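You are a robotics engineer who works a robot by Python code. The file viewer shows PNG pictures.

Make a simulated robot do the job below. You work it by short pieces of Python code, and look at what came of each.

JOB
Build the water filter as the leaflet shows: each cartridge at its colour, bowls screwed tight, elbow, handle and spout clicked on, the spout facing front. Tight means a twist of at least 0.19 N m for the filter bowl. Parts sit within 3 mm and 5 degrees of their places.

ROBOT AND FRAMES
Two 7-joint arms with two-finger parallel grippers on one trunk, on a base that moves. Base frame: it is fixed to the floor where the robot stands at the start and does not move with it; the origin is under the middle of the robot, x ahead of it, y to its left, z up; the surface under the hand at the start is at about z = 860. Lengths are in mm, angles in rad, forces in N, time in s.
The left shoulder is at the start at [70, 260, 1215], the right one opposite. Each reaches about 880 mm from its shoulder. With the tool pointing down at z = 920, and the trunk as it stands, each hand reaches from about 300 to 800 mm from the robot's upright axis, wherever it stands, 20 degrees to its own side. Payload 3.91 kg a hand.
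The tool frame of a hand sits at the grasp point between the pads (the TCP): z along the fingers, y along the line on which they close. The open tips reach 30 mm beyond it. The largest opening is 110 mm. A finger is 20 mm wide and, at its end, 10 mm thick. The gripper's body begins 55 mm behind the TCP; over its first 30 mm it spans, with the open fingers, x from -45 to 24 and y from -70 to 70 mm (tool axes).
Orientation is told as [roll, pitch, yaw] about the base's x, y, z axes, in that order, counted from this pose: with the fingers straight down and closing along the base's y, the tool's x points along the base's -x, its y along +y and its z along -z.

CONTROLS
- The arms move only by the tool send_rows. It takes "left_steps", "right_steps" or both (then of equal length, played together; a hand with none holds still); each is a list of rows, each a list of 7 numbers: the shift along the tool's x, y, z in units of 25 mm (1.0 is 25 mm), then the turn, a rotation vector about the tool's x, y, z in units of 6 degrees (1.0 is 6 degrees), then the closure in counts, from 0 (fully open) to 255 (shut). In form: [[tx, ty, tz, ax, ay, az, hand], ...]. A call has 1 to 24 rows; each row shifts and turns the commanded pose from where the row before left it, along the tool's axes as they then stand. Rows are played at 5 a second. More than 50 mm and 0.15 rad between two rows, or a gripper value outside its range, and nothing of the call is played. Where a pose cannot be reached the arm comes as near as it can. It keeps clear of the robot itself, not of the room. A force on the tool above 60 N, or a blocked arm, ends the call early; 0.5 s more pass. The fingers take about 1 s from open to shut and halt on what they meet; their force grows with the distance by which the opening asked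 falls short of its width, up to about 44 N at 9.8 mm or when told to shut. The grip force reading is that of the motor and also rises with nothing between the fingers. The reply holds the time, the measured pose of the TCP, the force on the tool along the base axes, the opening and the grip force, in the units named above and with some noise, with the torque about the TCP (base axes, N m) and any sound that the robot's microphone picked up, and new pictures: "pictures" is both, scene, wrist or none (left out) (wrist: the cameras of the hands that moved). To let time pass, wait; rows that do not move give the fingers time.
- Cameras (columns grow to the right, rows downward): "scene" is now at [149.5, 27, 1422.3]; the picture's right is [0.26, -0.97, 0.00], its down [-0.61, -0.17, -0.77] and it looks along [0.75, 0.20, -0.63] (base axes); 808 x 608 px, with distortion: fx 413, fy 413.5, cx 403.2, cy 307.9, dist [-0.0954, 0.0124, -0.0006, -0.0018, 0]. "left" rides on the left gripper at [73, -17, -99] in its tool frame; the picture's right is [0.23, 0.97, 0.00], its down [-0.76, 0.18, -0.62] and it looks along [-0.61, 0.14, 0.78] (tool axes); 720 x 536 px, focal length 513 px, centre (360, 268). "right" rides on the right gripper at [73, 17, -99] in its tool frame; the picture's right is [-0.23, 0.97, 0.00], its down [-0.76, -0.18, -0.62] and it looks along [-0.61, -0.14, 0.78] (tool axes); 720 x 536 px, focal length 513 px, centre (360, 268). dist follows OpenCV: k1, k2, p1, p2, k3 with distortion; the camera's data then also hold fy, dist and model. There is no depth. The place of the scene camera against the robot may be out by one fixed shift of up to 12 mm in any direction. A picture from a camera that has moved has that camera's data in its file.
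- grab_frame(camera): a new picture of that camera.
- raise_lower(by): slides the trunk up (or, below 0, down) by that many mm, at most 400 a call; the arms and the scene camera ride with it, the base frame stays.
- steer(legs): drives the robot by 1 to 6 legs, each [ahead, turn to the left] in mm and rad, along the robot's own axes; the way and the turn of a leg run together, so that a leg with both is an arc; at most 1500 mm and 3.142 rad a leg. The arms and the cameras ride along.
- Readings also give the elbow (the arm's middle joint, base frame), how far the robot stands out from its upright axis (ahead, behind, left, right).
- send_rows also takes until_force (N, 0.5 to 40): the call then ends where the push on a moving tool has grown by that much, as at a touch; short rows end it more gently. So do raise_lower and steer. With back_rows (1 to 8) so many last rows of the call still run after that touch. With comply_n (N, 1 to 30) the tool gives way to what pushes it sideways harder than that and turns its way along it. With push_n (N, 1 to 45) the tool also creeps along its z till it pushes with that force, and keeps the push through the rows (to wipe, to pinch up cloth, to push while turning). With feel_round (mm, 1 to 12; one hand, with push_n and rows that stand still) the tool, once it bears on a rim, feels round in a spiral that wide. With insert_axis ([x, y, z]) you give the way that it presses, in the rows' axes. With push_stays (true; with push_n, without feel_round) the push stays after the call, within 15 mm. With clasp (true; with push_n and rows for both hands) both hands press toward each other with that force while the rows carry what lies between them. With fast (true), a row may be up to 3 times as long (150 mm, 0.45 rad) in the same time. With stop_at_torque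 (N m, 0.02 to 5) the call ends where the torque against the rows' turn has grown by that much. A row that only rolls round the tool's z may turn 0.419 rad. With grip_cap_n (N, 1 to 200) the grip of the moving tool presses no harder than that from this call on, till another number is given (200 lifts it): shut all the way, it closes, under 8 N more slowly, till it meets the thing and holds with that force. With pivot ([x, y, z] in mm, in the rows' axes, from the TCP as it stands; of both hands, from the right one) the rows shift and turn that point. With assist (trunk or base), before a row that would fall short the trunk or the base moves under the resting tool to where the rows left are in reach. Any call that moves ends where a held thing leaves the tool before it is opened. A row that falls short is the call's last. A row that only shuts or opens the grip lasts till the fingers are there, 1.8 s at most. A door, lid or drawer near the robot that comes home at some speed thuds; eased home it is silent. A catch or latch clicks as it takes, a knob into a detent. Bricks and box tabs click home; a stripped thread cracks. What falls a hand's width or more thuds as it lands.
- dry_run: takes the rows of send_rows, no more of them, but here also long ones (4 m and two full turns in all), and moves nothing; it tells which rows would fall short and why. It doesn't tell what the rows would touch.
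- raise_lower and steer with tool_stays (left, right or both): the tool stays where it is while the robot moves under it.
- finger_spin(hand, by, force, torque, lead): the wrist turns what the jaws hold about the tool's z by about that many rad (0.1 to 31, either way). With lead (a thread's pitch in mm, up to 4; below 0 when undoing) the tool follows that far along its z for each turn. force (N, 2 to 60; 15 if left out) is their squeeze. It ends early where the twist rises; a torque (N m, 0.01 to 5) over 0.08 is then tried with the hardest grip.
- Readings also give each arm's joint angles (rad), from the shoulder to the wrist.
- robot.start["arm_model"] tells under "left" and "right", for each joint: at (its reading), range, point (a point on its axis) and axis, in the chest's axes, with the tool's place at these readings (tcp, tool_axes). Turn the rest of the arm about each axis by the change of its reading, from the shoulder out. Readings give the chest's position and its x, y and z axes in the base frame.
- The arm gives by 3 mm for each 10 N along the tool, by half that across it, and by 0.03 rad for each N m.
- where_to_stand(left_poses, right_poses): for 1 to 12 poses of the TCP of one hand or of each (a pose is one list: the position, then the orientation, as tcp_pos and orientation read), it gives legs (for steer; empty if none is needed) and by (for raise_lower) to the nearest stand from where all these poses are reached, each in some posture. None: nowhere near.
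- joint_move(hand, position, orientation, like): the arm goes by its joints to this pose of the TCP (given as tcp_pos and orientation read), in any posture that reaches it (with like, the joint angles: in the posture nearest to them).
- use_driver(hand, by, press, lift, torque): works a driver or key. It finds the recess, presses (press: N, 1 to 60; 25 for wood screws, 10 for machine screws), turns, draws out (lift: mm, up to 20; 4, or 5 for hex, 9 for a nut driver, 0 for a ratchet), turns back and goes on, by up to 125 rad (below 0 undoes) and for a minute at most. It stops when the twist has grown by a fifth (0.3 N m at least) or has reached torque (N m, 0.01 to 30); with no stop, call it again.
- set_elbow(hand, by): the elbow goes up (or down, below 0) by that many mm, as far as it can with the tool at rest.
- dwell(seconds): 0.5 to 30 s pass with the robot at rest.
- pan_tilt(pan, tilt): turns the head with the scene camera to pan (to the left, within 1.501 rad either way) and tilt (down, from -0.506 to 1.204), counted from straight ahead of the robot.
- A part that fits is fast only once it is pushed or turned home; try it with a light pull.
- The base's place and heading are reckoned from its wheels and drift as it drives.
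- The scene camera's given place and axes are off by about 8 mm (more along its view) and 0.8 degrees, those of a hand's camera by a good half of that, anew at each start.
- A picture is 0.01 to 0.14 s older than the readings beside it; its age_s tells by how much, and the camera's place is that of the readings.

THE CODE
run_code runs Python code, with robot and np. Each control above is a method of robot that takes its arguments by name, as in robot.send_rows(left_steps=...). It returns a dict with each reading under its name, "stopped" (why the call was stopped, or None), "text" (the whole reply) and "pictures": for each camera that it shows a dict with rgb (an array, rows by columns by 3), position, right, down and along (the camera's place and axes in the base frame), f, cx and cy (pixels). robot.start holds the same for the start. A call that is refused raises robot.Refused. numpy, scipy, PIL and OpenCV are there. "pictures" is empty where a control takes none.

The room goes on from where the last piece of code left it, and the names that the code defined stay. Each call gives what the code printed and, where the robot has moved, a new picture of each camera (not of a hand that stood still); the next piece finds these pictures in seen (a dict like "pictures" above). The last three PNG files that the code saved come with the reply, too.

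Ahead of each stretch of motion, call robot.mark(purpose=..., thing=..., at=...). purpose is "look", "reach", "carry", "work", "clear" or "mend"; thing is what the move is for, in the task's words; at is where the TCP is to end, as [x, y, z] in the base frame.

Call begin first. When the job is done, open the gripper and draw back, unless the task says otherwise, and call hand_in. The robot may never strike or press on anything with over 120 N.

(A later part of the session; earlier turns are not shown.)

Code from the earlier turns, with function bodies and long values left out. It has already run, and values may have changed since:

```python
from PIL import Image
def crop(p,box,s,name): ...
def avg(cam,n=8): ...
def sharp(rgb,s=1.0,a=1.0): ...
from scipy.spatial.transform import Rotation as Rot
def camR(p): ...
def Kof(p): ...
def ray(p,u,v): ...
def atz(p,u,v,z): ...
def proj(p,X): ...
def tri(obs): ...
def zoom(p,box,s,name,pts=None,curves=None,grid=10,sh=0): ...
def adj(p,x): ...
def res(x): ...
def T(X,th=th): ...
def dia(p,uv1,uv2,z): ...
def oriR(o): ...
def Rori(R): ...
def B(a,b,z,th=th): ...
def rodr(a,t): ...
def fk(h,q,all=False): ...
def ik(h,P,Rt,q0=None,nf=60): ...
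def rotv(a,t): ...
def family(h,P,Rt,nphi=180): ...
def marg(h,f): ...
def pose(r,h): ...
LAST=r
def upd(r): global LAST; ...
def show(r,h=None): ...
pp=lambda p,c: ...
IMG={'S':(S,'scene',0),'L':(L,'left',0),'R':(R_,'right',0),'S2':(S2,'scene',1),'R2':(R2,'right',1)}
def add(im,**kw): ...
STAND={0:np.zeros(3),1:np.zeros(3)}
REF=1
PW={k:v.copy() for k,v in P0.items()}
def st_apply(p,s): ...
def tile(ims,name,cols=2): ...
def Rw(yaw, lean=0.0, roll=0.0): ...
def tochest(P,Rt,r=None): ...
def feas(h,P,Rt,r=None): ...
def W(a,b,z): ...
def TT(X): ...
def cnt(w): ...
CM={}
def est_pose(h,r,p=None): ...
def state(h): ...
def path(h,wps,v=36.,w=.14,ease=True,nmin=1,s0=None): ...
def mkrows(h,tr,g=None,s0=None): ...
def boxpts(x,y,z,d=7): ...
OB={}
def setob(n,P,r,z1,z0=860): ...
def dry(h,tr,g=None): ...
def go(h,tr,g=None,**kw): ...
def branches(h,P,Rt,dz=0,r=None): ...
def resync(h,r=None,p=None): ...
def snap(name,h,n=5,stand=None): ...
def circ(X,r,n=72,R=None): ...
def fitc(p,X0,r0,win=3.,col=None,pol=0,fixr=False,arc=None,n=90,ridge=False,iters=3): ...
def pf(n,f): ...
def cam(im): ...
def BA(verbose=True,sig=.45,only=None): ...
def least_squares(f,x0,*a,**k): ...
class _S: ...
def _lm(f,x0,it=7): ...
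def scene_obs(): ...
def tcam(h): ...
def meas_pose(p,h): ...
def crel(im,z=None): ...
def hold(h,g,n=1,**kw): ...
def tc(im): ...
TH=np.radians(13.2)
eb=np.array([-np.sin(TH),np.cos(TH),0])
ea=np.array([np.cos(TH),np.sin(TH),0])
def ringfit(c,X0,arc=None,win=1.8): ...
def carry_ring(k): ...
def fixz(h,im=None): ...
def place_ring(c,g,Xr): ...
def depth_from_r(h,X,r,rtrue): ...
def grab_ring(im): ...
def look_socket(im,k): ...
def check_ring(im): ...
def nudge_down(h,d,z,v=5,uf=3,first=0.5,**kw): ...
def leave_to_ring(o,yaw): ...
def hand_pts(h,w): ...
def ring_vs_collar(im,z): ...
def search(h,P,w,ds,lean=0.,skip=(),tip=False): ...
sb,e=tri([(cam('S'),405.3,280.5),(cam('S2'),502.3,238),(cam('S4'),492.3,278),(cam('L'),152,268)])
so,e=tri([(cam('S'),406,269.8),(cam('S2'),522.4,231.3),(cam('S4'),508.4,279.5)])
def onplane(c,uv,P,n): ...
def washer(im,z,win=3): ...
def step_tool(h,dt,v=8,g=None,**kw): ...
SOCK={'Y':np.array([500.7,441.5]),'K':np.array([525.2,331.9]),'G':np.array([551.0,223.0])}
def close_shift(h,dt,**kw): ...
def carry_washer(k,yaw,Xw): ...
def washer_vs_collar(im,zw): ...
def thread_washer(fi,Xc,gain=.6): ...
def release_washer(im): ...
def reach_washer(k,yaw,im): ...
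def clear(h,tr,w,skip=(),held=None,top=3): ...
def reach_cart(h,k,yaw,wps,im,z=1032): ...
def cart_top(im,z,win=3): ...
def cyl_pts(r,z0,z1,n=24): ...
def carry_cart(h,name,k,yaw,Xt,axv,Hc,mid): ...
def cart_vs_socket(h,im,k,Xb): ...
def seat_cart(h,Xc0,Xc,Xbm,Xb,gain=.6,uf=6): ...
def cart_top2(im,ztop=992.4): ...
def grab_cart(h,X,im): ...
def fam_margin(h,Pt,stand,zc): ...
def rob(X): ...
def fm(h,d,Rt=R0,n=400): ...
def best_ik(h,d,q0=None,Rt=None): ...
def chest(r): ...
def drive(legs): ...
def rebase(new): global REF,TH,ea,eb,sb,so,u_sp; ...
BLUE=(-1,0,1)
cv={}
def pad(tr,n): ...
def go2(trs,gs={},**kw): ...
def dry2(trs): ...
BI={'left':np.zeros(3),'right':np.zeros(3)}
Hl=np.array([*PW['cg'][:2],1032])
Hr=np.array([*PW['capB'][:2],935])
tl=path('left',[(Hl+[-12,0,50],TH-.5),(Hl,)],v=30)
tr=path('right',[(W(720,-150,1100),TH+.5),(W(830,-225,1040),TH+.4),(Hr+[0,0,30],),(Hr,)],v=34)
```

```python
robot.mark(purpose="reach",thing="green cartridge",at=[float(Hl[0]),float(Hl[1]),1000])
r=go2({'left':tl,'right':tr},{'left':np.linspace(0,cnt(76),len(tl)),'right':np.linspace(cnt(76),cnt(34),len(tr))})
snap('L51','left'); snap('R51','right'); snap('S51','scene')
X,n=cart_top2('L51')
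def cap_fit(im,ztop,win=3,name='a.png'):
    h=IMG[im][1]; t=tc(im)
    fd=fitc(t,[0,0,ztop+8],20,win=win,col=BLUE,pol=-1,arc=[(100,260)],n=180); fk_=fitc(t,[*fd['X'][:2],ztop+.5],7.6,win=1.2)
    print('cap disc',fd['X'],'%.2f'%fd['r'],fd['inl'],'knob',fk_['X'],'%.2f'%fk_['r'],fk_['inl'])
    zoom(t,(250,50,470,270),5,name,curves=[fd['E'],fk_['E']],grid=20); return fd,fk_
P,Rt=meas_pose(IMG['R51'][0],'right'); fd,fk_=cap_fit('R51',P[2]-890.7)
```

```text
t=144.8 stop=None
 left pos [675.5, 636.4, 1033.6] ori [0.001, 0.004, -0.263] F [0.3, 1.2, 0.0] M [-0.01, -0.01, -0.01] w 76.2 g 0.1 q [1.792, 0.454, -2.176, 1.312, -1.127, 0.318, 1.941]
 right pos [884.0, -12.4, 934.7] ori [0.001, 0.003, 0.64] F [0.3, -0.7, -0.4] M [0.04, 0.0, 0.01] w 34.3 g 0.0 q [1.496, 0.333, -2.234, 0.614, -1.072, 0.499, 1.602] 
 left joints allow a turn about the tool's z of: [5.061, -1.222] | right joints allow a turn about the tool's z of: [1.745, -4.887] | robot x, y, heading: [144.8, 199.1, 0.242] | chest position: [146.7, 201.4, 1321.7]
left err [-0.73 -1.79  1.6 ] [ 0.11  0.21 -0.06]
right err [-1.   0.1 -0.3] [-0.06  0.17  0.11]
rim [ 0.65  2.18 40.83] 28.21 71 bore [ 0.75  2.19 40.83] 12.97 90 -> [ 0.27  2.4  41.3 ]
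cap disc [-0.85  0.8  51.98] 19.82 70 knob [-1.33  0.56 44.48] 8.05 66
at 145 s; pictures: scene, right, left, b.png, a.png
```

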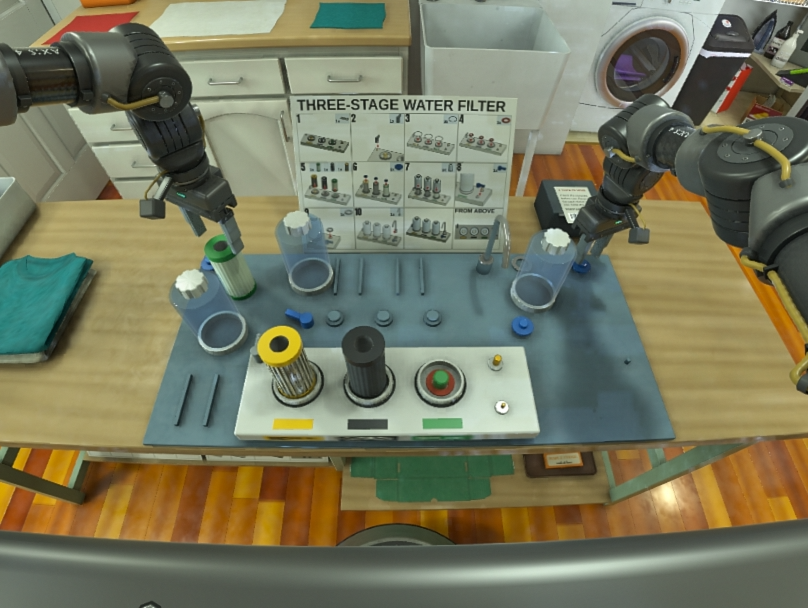

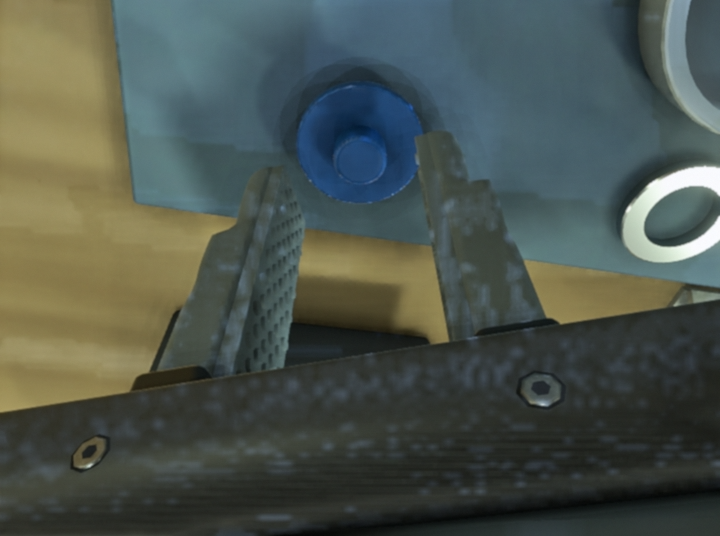

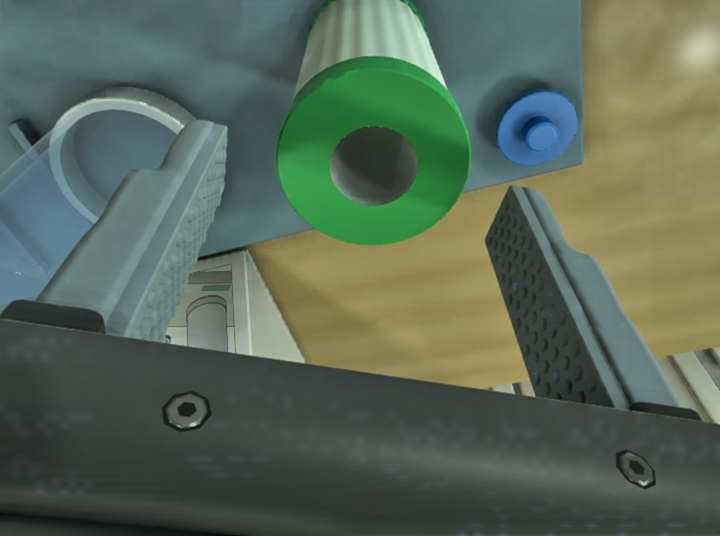

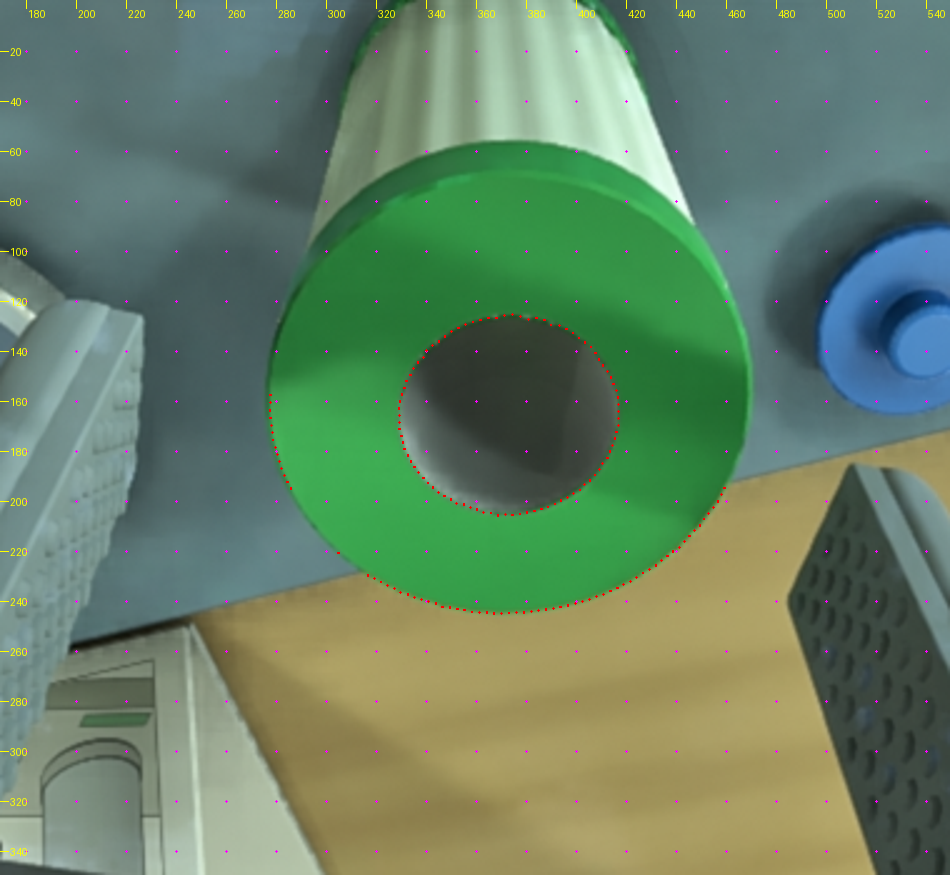

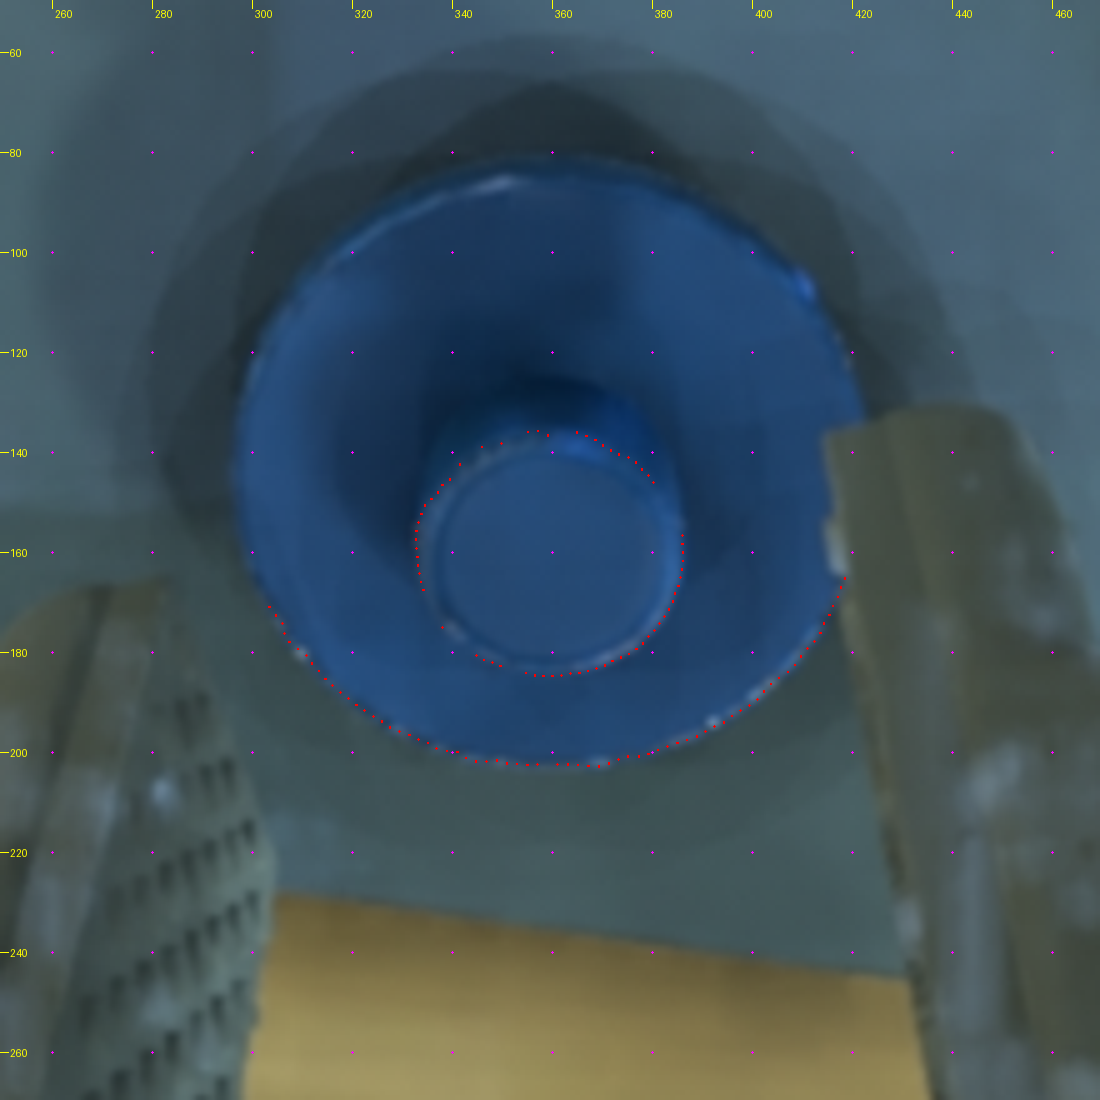

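```python
BI['left']=np.array([-.7,-1.2,1.2]); BI['right']=np.array([-.8,0,0])
Xt,axv,Hc=grab_cart('left',X,'L52')
c0=CM['left']['P'].copy()
tr,Xb=carry_cart('left','cg','G',TH-1.0,Xt,axv,Hc,[(W(768,400,1050),TH-.6),(W(715,310,1078),TH-.8),(W(690,170,1082),TH-1.0),(W(650,105,1082),)])
```

```text
t=146.2 stop=None
 left pos [675.5, 639.2, 998.3] ori [0.001, 0.006, -0.263] F [-0.3, 0.3, 0.8] M [-0.02, 0.03, -0.01] w 68.1 g 0.2 q [1.724, 0.449, -2.18, 1.276, -1.089, 0.284, 1.923] 
 left joints allow a turn about the tool's z of: [5.061, -1.222] | robot x, y, heading: [144.8, 199.1, 0.242] | chest position: [146.9, 201.3, 1321.7]
 cmd [676.48 639.86 998.7 ] err [-0.98 -0.66 -0.4 ] [ 0.14  0.32 -0.06]
rim [ 1.15 -0.43  5.94] 28.25 85 bore [ 0.86 -0.26  5.94] 12.87 89 -> [ 0.82 -0.23  6.21]
t=147.3 stop=None
 left pos [675.4, 639.3, 998.4] ori [0.001, 0.006, -0.265] F [-0.2, -0.1, 0.4] M [-0.03, 0.02, 0.0] w 56.5 g 21.3 q [1.723, 0.449, -2.178, 1.274, -1.091, 0.286, 1.922] 
 left joints allow a turn about the tool's z of: [5.061, -1.222] | robot x, y, heading: [144.8, 199.1, 0.242] | chest position: [146.8, 201.2, 1321.7]
 cmd [676.13 639.81 998.7 ] err [-0.73 -0.51 -0.3 ] [ 0.14  0.32 -0.18]
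rim [ 0.7  -0.54  6.1 ] 28.21 81 bore [ 0.43 -0.39  6.1 ] 12.85 90 -> [ 0.32 -0.33  6.45]
20 [('pG', (16, 17)), ('bowlL', (22, 3)), ('bowlM', (24, 4)), ('pGc', (25, 17))] every row is in reach
at 147 s; pictures: scene, left, b.png
```

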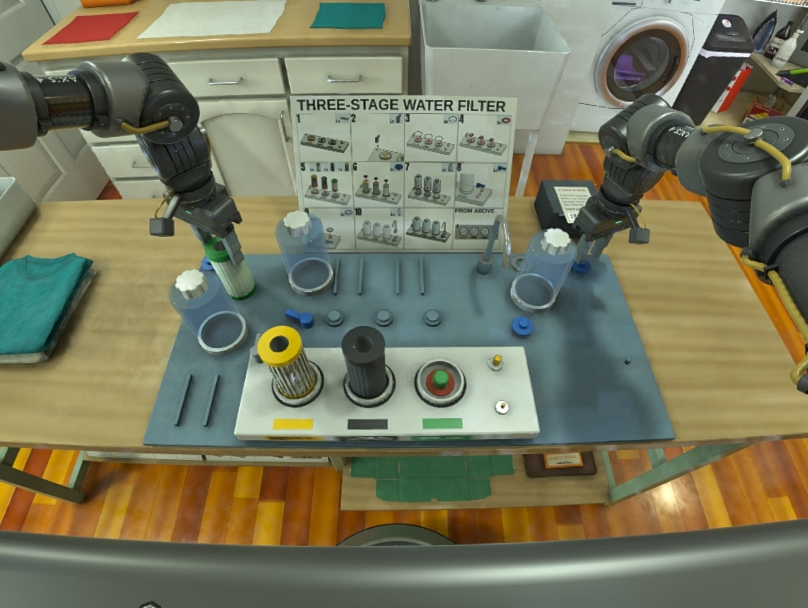

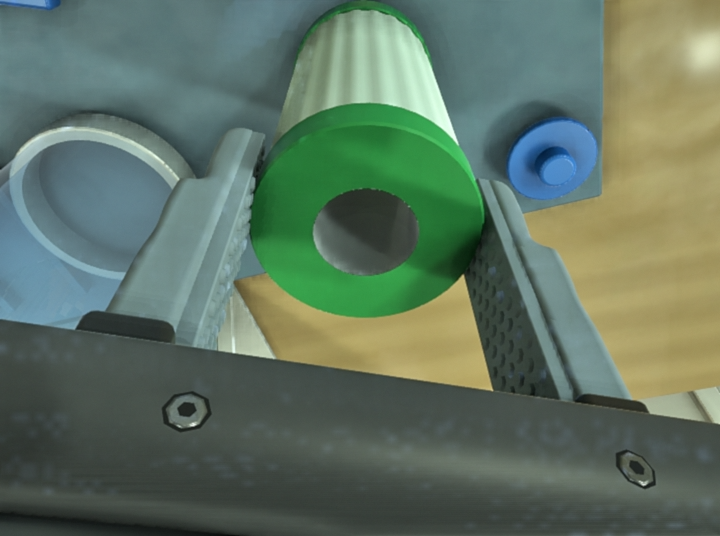

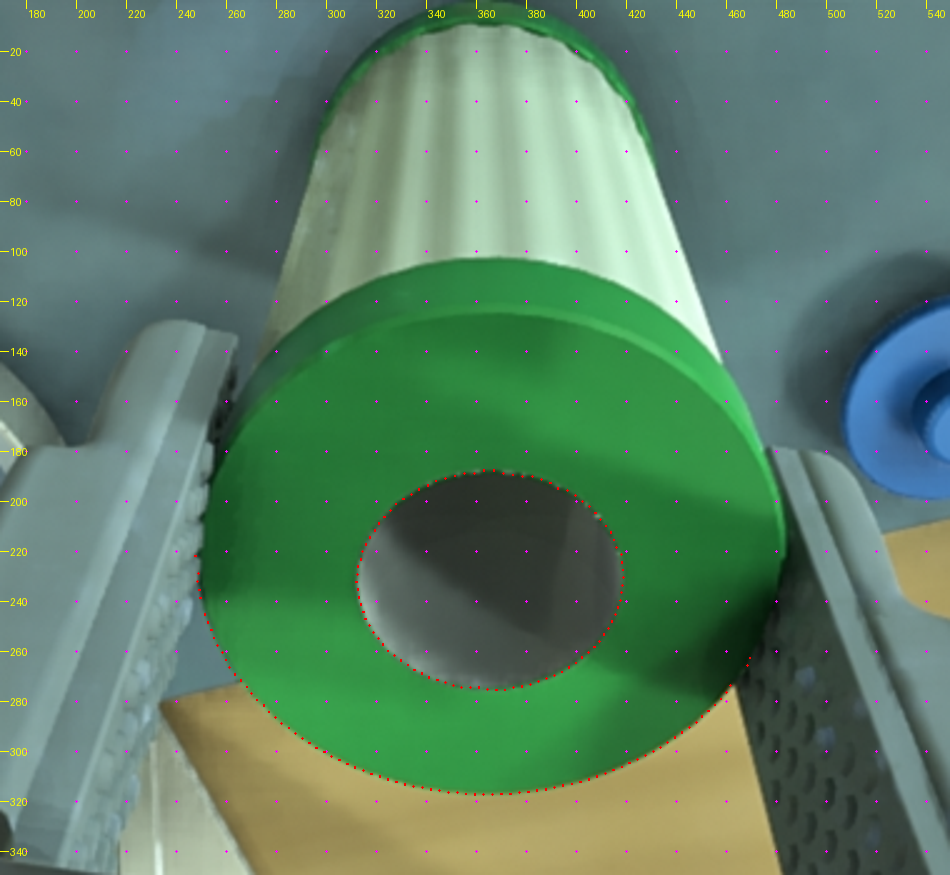

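```python
r=go('left',tr)
def cart_vs_socket(h,im,k,Xb):
    p=snap(im,h); t=tc(im); P,Rt=meas_pose(p,h); Xc0=Rt.T@(np.array([*SOCK[k],919.5])-P)
    arcs=[(25,105),(255,335)]
    g2=fitc(t,Xc0,32.25,win=2.5,pol=1,fixr=True,arc=arcs,n=180)
    fb=fitc(t,Xb-[0,0,1],28.4,win=2,fixr=True,arc=[(-75,75)],n=180,col=(-1,2,-1),pol=-1)
    g3=fitc(t,g2['X']+[0,0,12.5],41.5,win=2,pol=1,fixr=True,arc=[(30,115),(245,330)],n=180)
    print('by readings: socket',Xc0,'bottom',Xb,'| picture: socket',g2['X'],g2['inl'],'oring',g3['X'],g3['inl'],'bottom',fb['X'],fb['inl'])
    zoom(t,(230,0,490,170),5,'a.png',curves=[g2['E'],fb['E'],g3['E']],grid=20); return Xc0,g2['X'],fb['X']
Xc0,Xc,Xbm=cart_vs_socket('left','L53','G',Xb)
```

```text
t=151.8 stop=None
 left pos [552.1, 230.0, 1061.2] ori [-0.004, -0.001, -0.765] F [0.6, -0.4, -1.7] M [-0.02, -0.02, 0.0] w 56.5 g 21.8 q [1.822, -0.201, -1.852, 1.756, -1.197, 0.182, 2.525] 
 left joints allow a turn about the tool's z of: [3.665, -0.524] | robot x, y, heading: [144.8, 199.1, 0.242] | chest position: [146.9, 203.1, 1322.1]
 cmd [ 552.27  228.63 1061.84] err [-0.17  1.37 -0.64] [-0.21  0.12 -0.18]
by readings: socket [ -2.22  -0.98 141.7 ] bottom [ -0.5   -0.28 130.54] | picture: socket [ -1.83  -1.44 141.7 ] 40 oring [ -2.59  -1.71 154.2 ] 50 bottom [ -0.56  -0.05 129.54] 41
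at 152 s; pictures: scene, left, a.png
```

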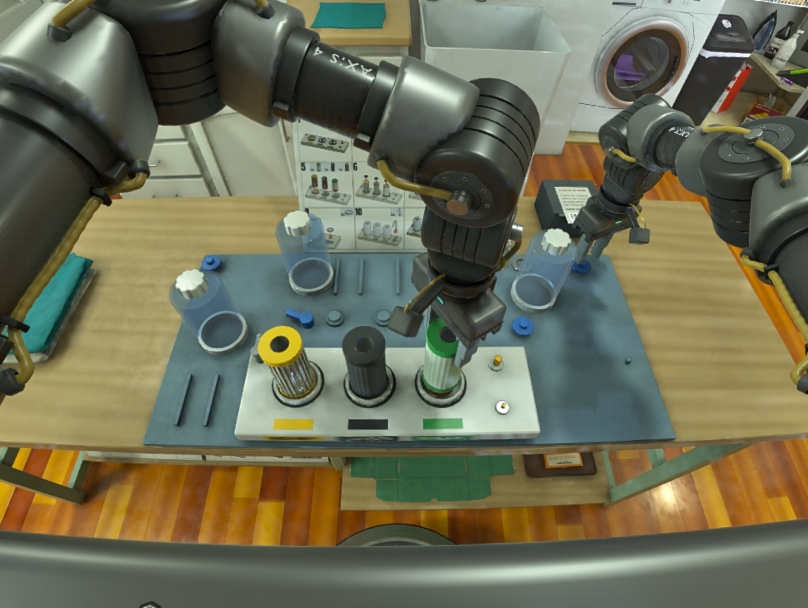

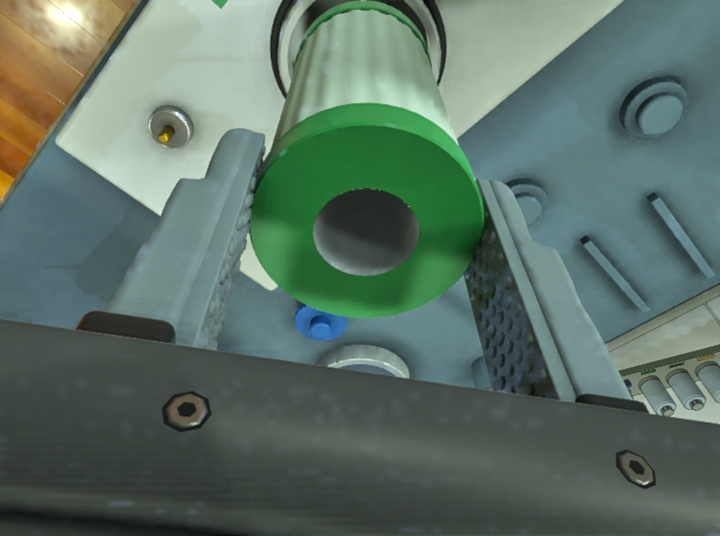

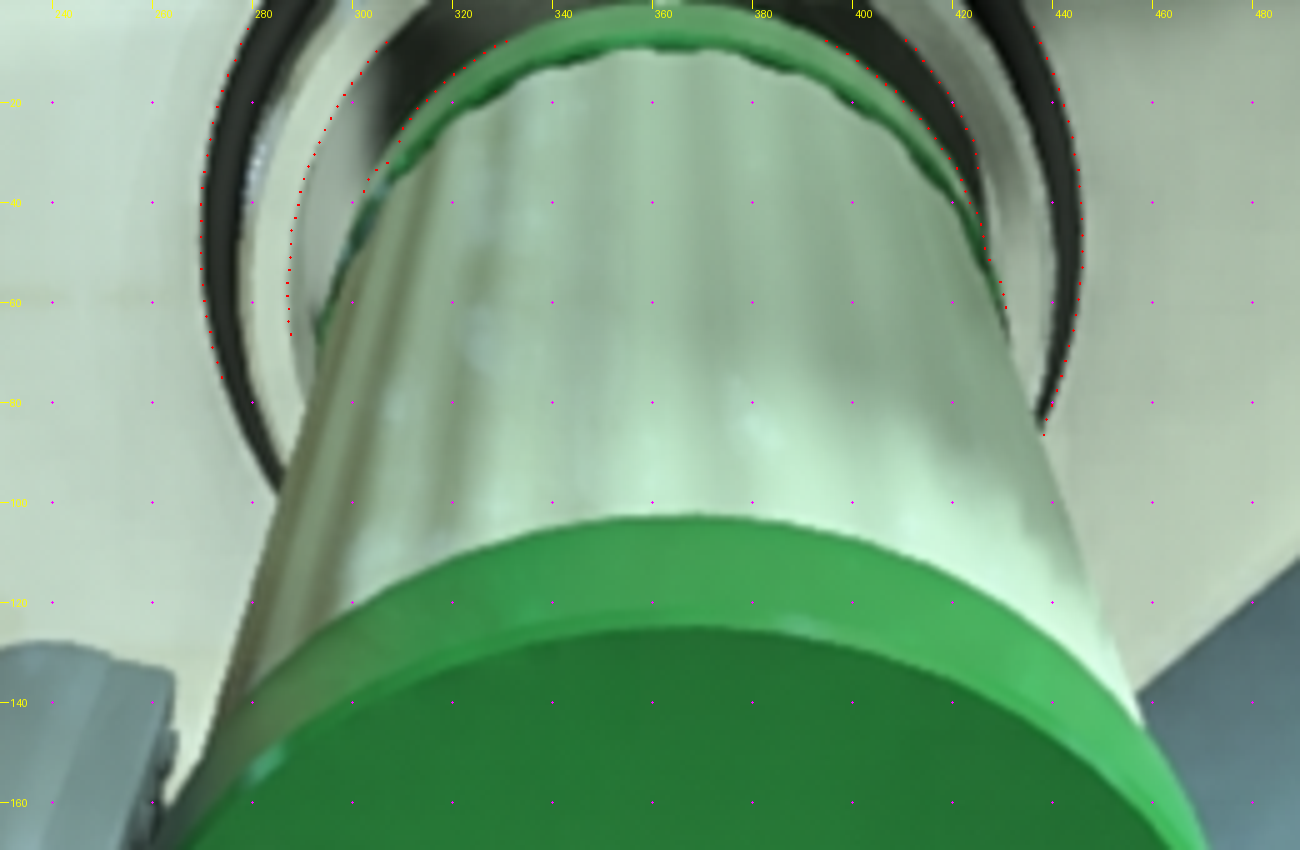

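```python
BI['left']=np.array([-.5,0,0.])
r=seat_cart('left',Xc0,Xc,Xbm,Xb,gain=.65)
```

```text
[ 0.13 -1.19  0.  ]
t=153.7 stop=None
 left pos [550.8, 226.2, 1038.0] ori [0.0, 0.001, -0.763] F [0.6, 0.3, 1.8] M [0.07, -0.01, -0.02] w 56.4 g 25.9 q [1.775, -0.218, -1.887, 1.731, -1.185, 0.141, 2.515] 
 left joints allow a turn about the tool's z of: [3.316, -0.524] | robot x, y, heading: [144.8, 199.1, 0.242] | chest position: [146.7, 202.4, 1323.1]
 cmd [ 552.41  227.44 1035.18] err [-1.61 -1.24  2.82] [ 0.04  0.04 -0.06]
bottom z 907.6381135897691
at 154 s; pictures: scene, left
```

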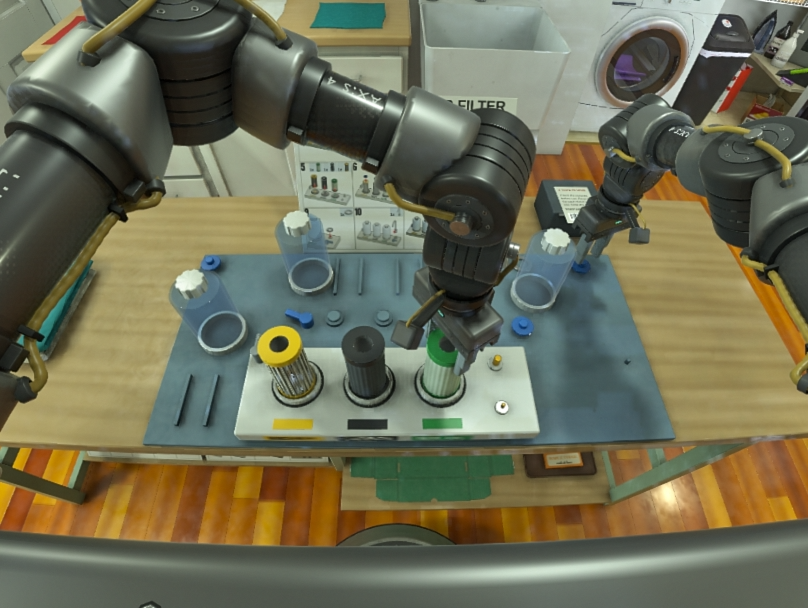

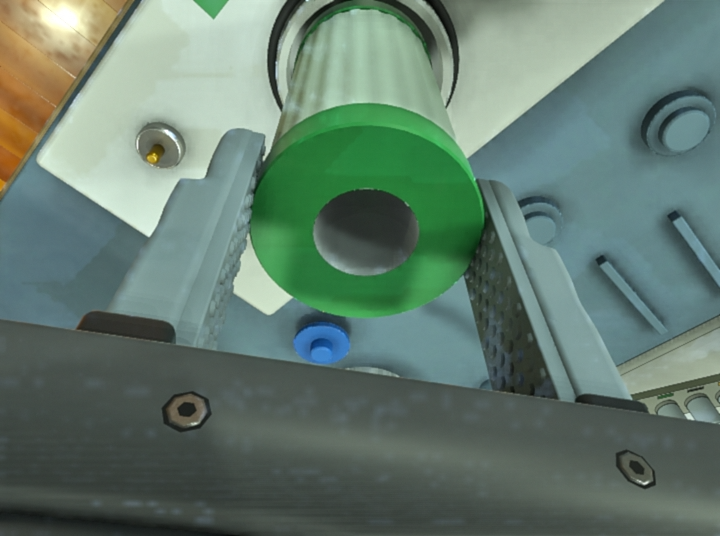

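```python
c0=CM['left']['P'].copy()
robot.mark(purpose="clear",thing="green cartridge",at=[float(x) for x in c0+[0,0,38]])
r=go('left',path('left',[(c0+[0,0,2],)],ease=False),cnt(74)); setob('cartG',SOCK['G'],28.5,1031.5)
Hl=np.array([*PW['capC'][:2],934])-BI['left']
tl=path('left',[(c0+[0,0,34],),(W(650,160,1088),),(W(760,400,1085),TH-.8),(W(845,525,1020),),(Hl+[0,0,22],),(Hl,)],v=36)
g=np.interp(np.arange(len(tl)),[4,len(tl)-4],[cnt(74),cnt(34)])
print(len(tl),clear('left',tl[2:],60,top=4),dry('left',tl))
```

```text
t=154.2 stop=None
 left pos [551.9, 226.6, 1037.0] ori [0.0, 0.001, -0.763] F [-0.3, 0.1, 0.7] M [0.0, -0.02, -0.02] w 74.3 g 0.2 q [1.772, -0.216, -1.888, 1.731, -1.185, 0.14, 2.513] 
 left joints allow a turn about the tool's z of: [3.316, -0.524] | robot x, y, heading: [144.8, 199.1, 0.242] | chest position: [146.8, 202.4, 1323.0]
 cmd [ 552.41  227.44 1037.18] err [-0.51 -0.84 -0.18] [ 0.04  0.04 -0.06]
20 [('capC', (22, 17)), ('cartG', (23, 0)), ('capCk', (25, 17)), ('cartK', (33, 2))] every row is in reach
at 154 s; pictures: scene, left
```

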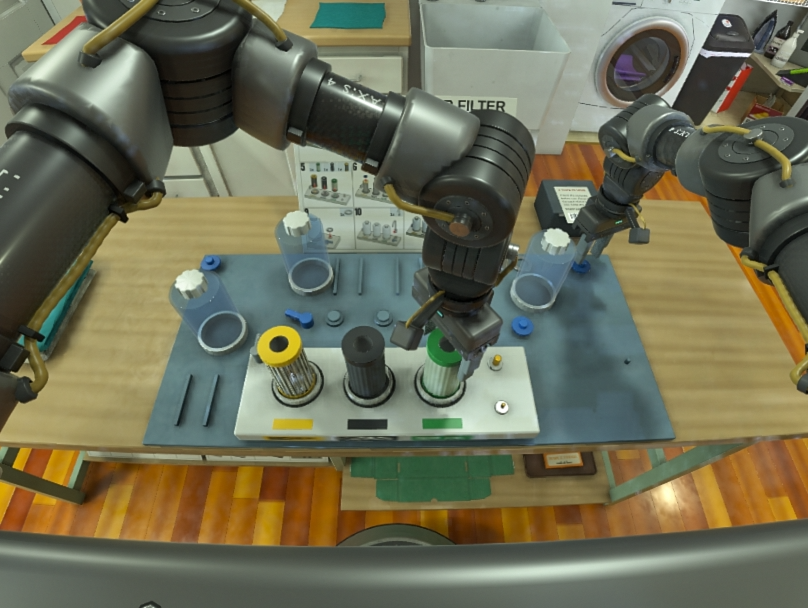

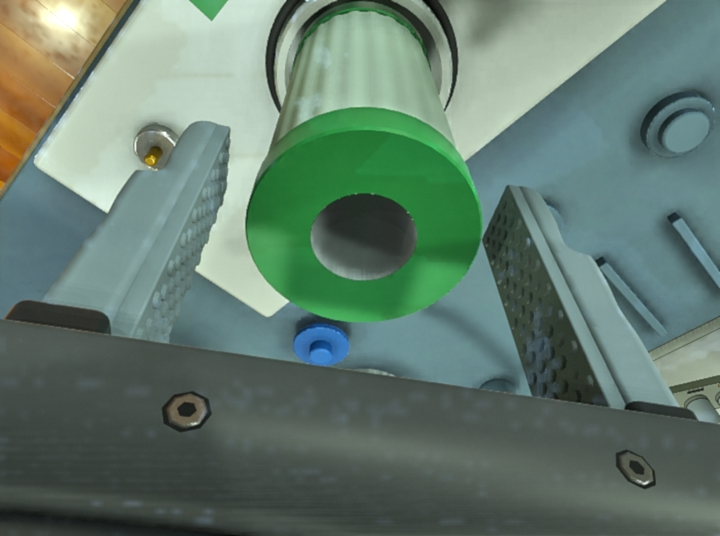

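```python
robot.mark(purpose="reach",thing="blue cap",at=[float(Hl[0]),float(Hl[1]),913])
r=go('left',tl,g); snap('L54','left'); snap('S54','scene')
P,Rt=meas_pose(IMG['L54'][0],'left'); print(P); fd,fk_=cap_fit('L54',P[2]-890.7)
zoom(cam('S54'),(240,310,480,420),5,'b.png',grid=0)
```

```text
t=158.7 stop=None
 left pos [714.0, 721.7, 933.3] ori [0.004, 0.002, -0.563] F [0.1, 0.2, 0.1] M [-0.01, 0.03, 0.0] w 34.3 g 0.0 q [1.484, 0.29, -2.285, 0.559, -1.045, 0.55, 1.223] 
 left joints allow a turn about the tool's z of: [4.538, -1.92] | robot x, y, heading: [144.8, 199.1, 0.242] | chest position: [147.3, 200.7, 1323.9]
 cmd [715.  723.2 934. ] err [-1.  -1.5 -0.7] [ 0.25 -0.03 -0.06]
[713.56 721.85 933.86]
cap disc [ 0.04  0.73 51.16] 19.87 73 knob [-0.8   1.12 43.66] 7.94 75
at 159 s; pictures: scene, left, a.png, b.png
```

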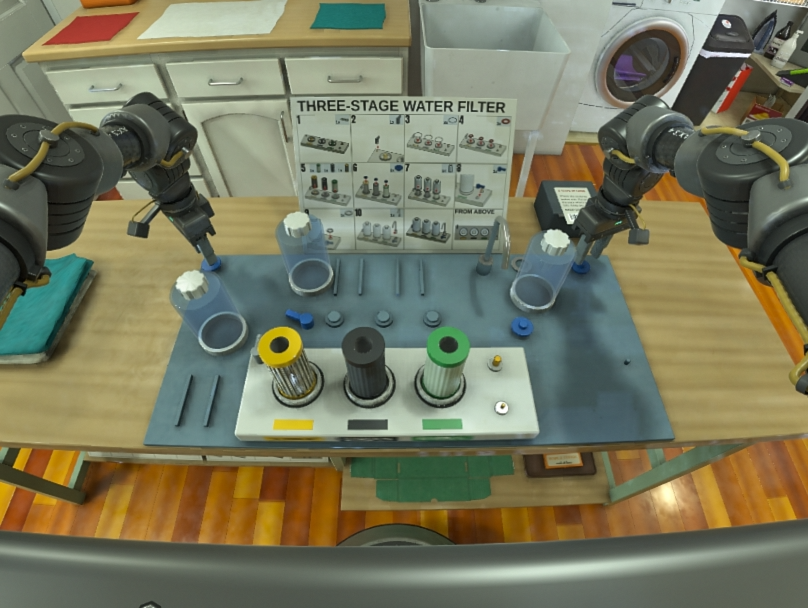

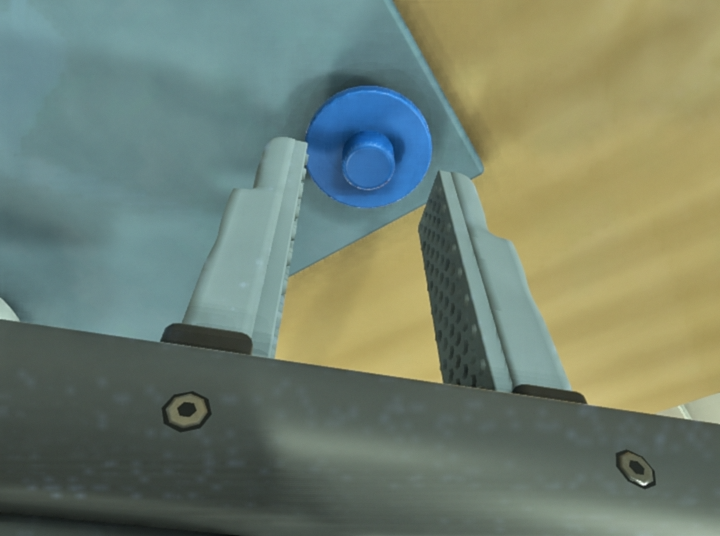

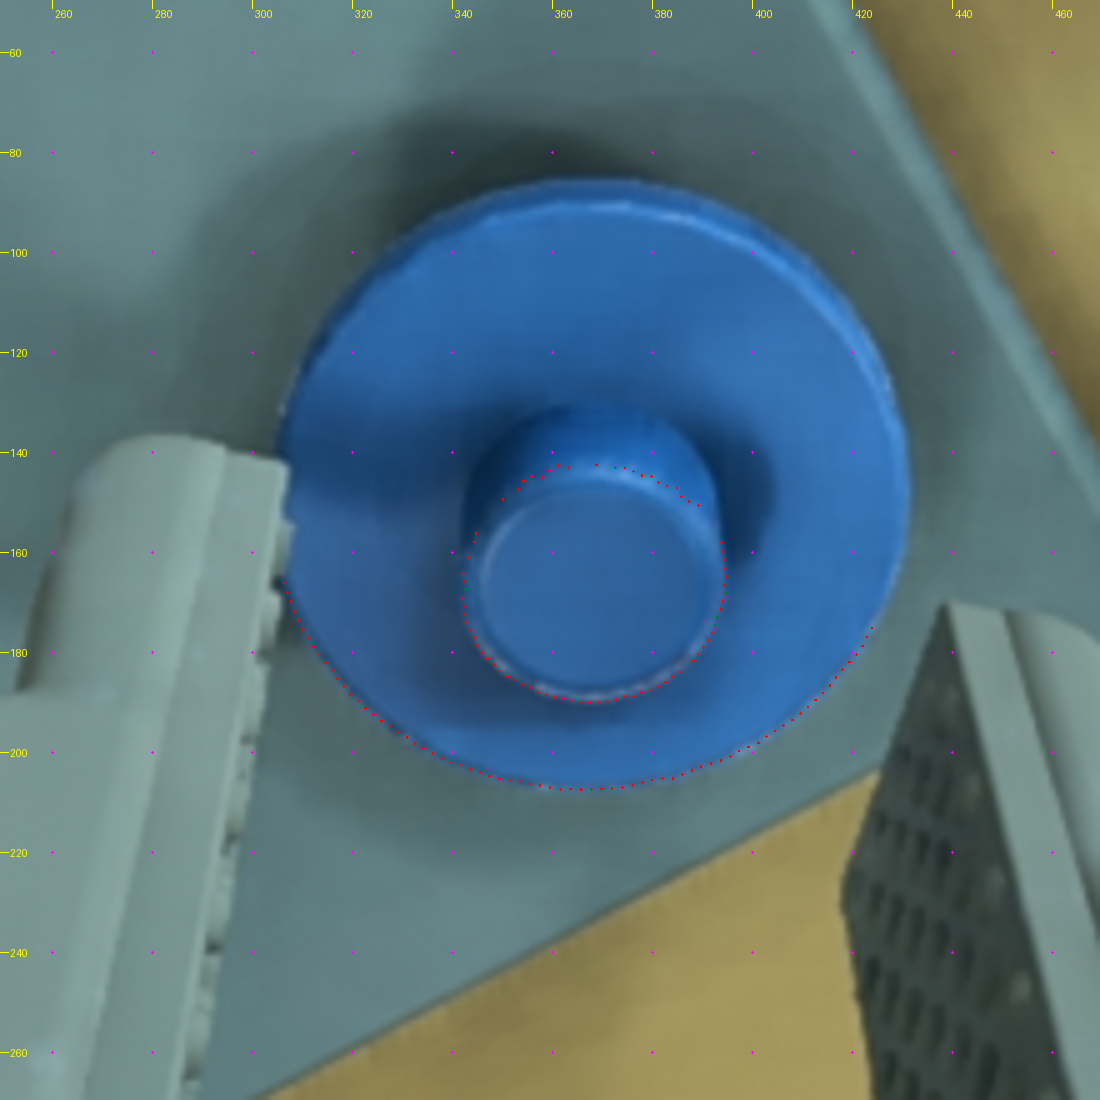

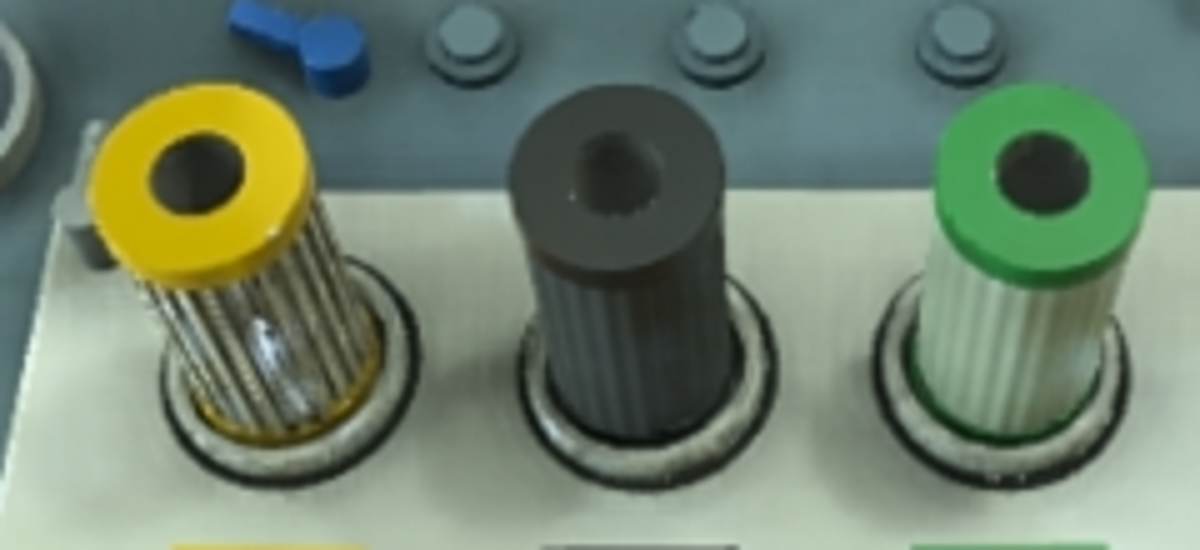

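```python
def grab_cap(h,fd,fk_,im,zt=31.0):
    X=(fd['X']+fk_['X'])/2; z=(fd['X'][2]+depth_from_r(h,fd['X'],fd['r'],19.9)[2])/2
    r=step_tool(h,[X[0]*.7,X[1]*.7,z-zt],v=9,g=cnt(28))
    snap('tmp',h,3); fd,fk_=cap_fit('tmp',zt-8); assert fk_['inl']>35 and np.abs(fk_['X'][:2]).max()<3.5
    r=close_shift(h,[0,fk_['X'][1]*.5,0],grip_cap_n=25); assert 12<r[h+'_width']<17.5
    snap(im,h,4); P,Rt=meas_pose(IMG[im][0],h); print(P); fd,fk_=cap_fit(im,P[2]-890.7); return fd,fk_,P[2]-868.3
fd,fk_,zb=grab_cap('left',fd,fk_,'L55')
```

```text
t=160.1 stop=None
 left pos [715.0, 722.1, 914.4] ori [0.002, 0.002, -0.563] F [0.2, -0.1, 0.5] M [-0.02, 0.04, -0.02] w 27.9 g 0.0 q [1.435, 0.25, -2.337, 0.469, -1.004, 0.611, 1.229] 
 left joints allow a turn about the tool's z of: [4.363, -1.92] | robot x, y, heading: [144.8, 199.1, 0.242] | chest position: [147.3, 200.8, 1323.9]
 cmd [715.57 723.6  913.71] err [-0.57 -1.5   0.69] [ 0.16  0.04 -0.06]
cap disc [ 1.37  0.87 31.  ] 19.31 47 knob [ 0.34  1.09 23.5 ] 7.36 60
t=161.5 stop=None
 left pos [714.0, 721.7, 914.9] ori [0.002, 0.004, -0.563] F [-0.1, 0.2, 1.7] M [-0.01, 0.01, -0.02] w 14.7 g 22.2 q [1.431, 0.248, -2.344, 0.464, -1.0, 0.618, 1.229] 
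 left joints allow a turn about the tool's z of: [4.363, -1.92] | robot x, y, heading: [144.8, 199.1, 0.242] | chest position: [147.2, 200.6, 1323.9]
 cmd [715.86 724.07 913.71] err [-1.86 -2.37  1.19] [ 0.22  0.13 -0.06]
[714.52 721.75 914.07]
cap disc [-0.55  0.08 31.37] 18.10 26 knob [-0.05  0.12 23.87] 7.06 59
at 162 s; pictures: scene, left, a.png
```

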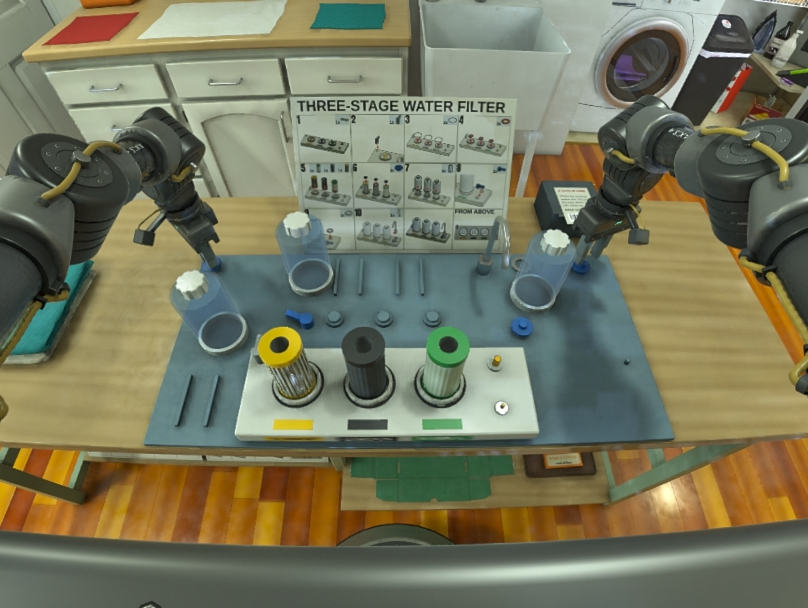

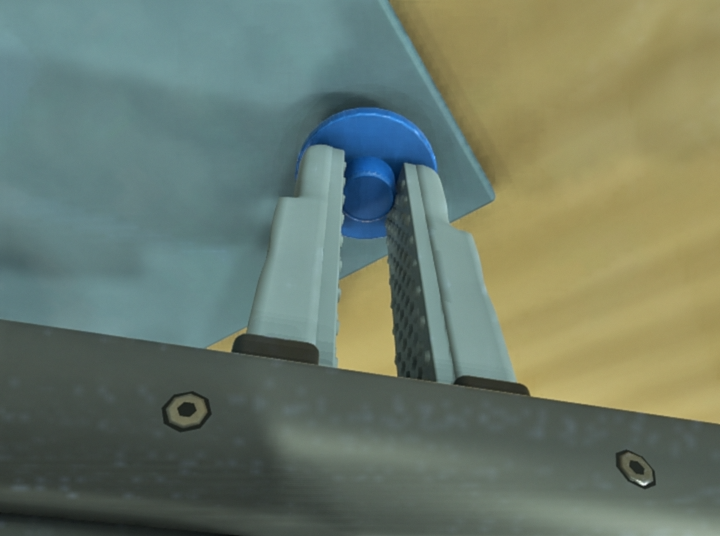

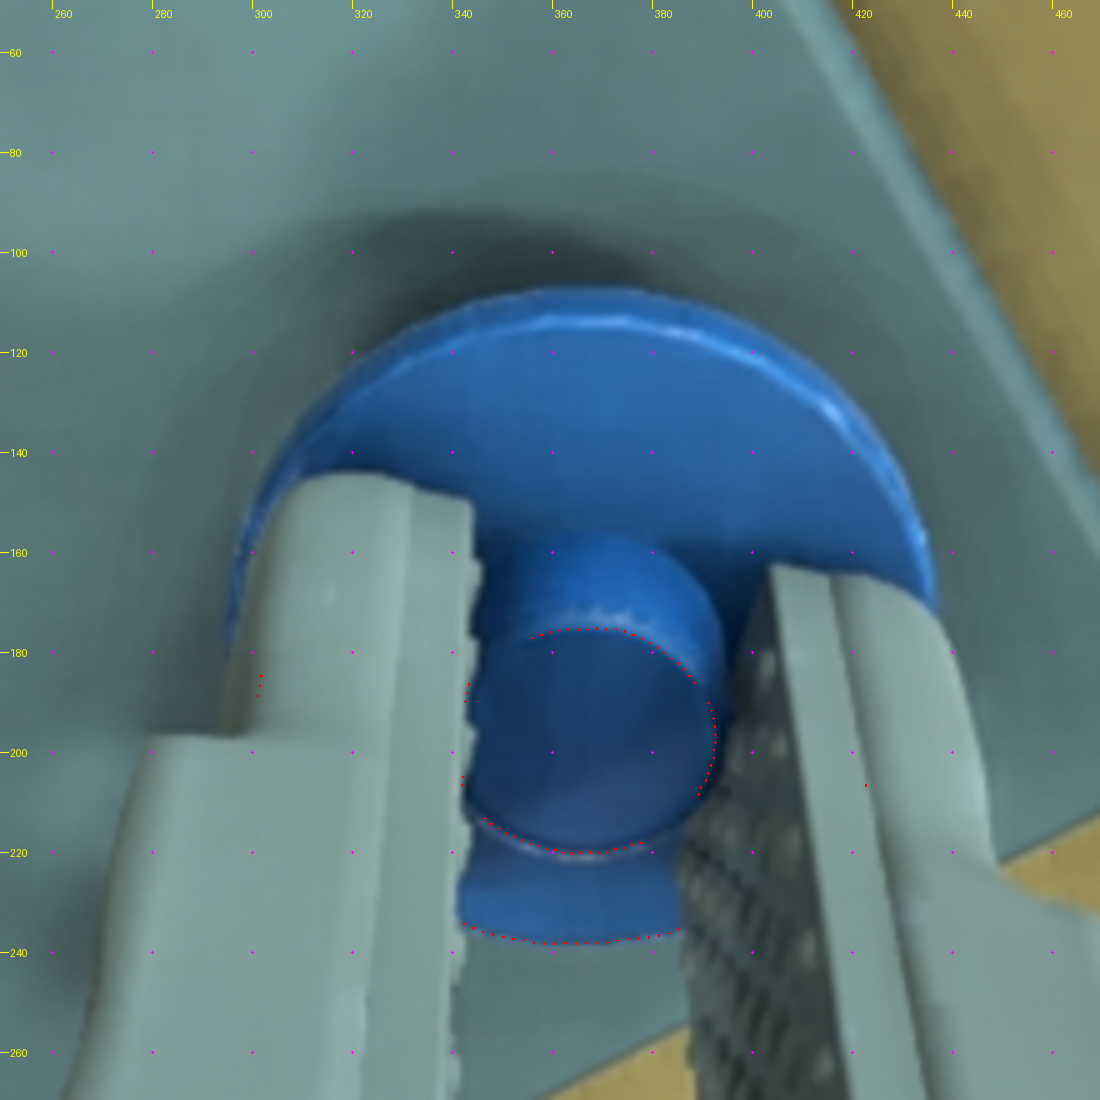

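```python
import inspect
snap('S60','scene',4); snap('R60','right',4); snap('L60','left',4)
Image.fromarray(IMG['S60'][0]['rgb']).resize((1212,912),Image.BICUBIC).save('a.png')
Image.fromarray(IMG['R60'][0]['rgb']).save('b.png');Image.fromarray(IMG['L60'][0]['rgb']).save('c.png')
print(zb, SOCK); show(LAST)
```

```text
45.77202837018274 {'Y': array([499.77, 444.99]), 'K': array([525.11, 335.58]), 'G': array([551.75, 226.88])}
t=161.5 stop=None
 left pos [714.0, 721.7, 914.9] ori [0.002, 0.004, -0.563] F [-0.1, 0.2, 1.7] M [-0.01, 0.01, -0.02] w 14.7 g 22.2 q [1.431, 0.248, -2.344, 0.464, -1.0, 0.618, 1.229]
 right pos [884.3, -12.9, 934.8] ori [0.002, 0.001, 0.639] F [0.5, 0.6, 0.9] M [0.0, 0.0, -0.03] w 34.3 g 0.2 q [1.492, 0.33, -2.236, 0.607, -1.068, 0.501, 1.6] 
 left joints allow a turn about the tool's z of: [4.363, -1.92] | robot x, y, heading: [144.8, 199.1, 0.242] | chest position: [147.2, 200.6, 1323.9]
at 162 s; pictures: a.png, b.png, c.png
```

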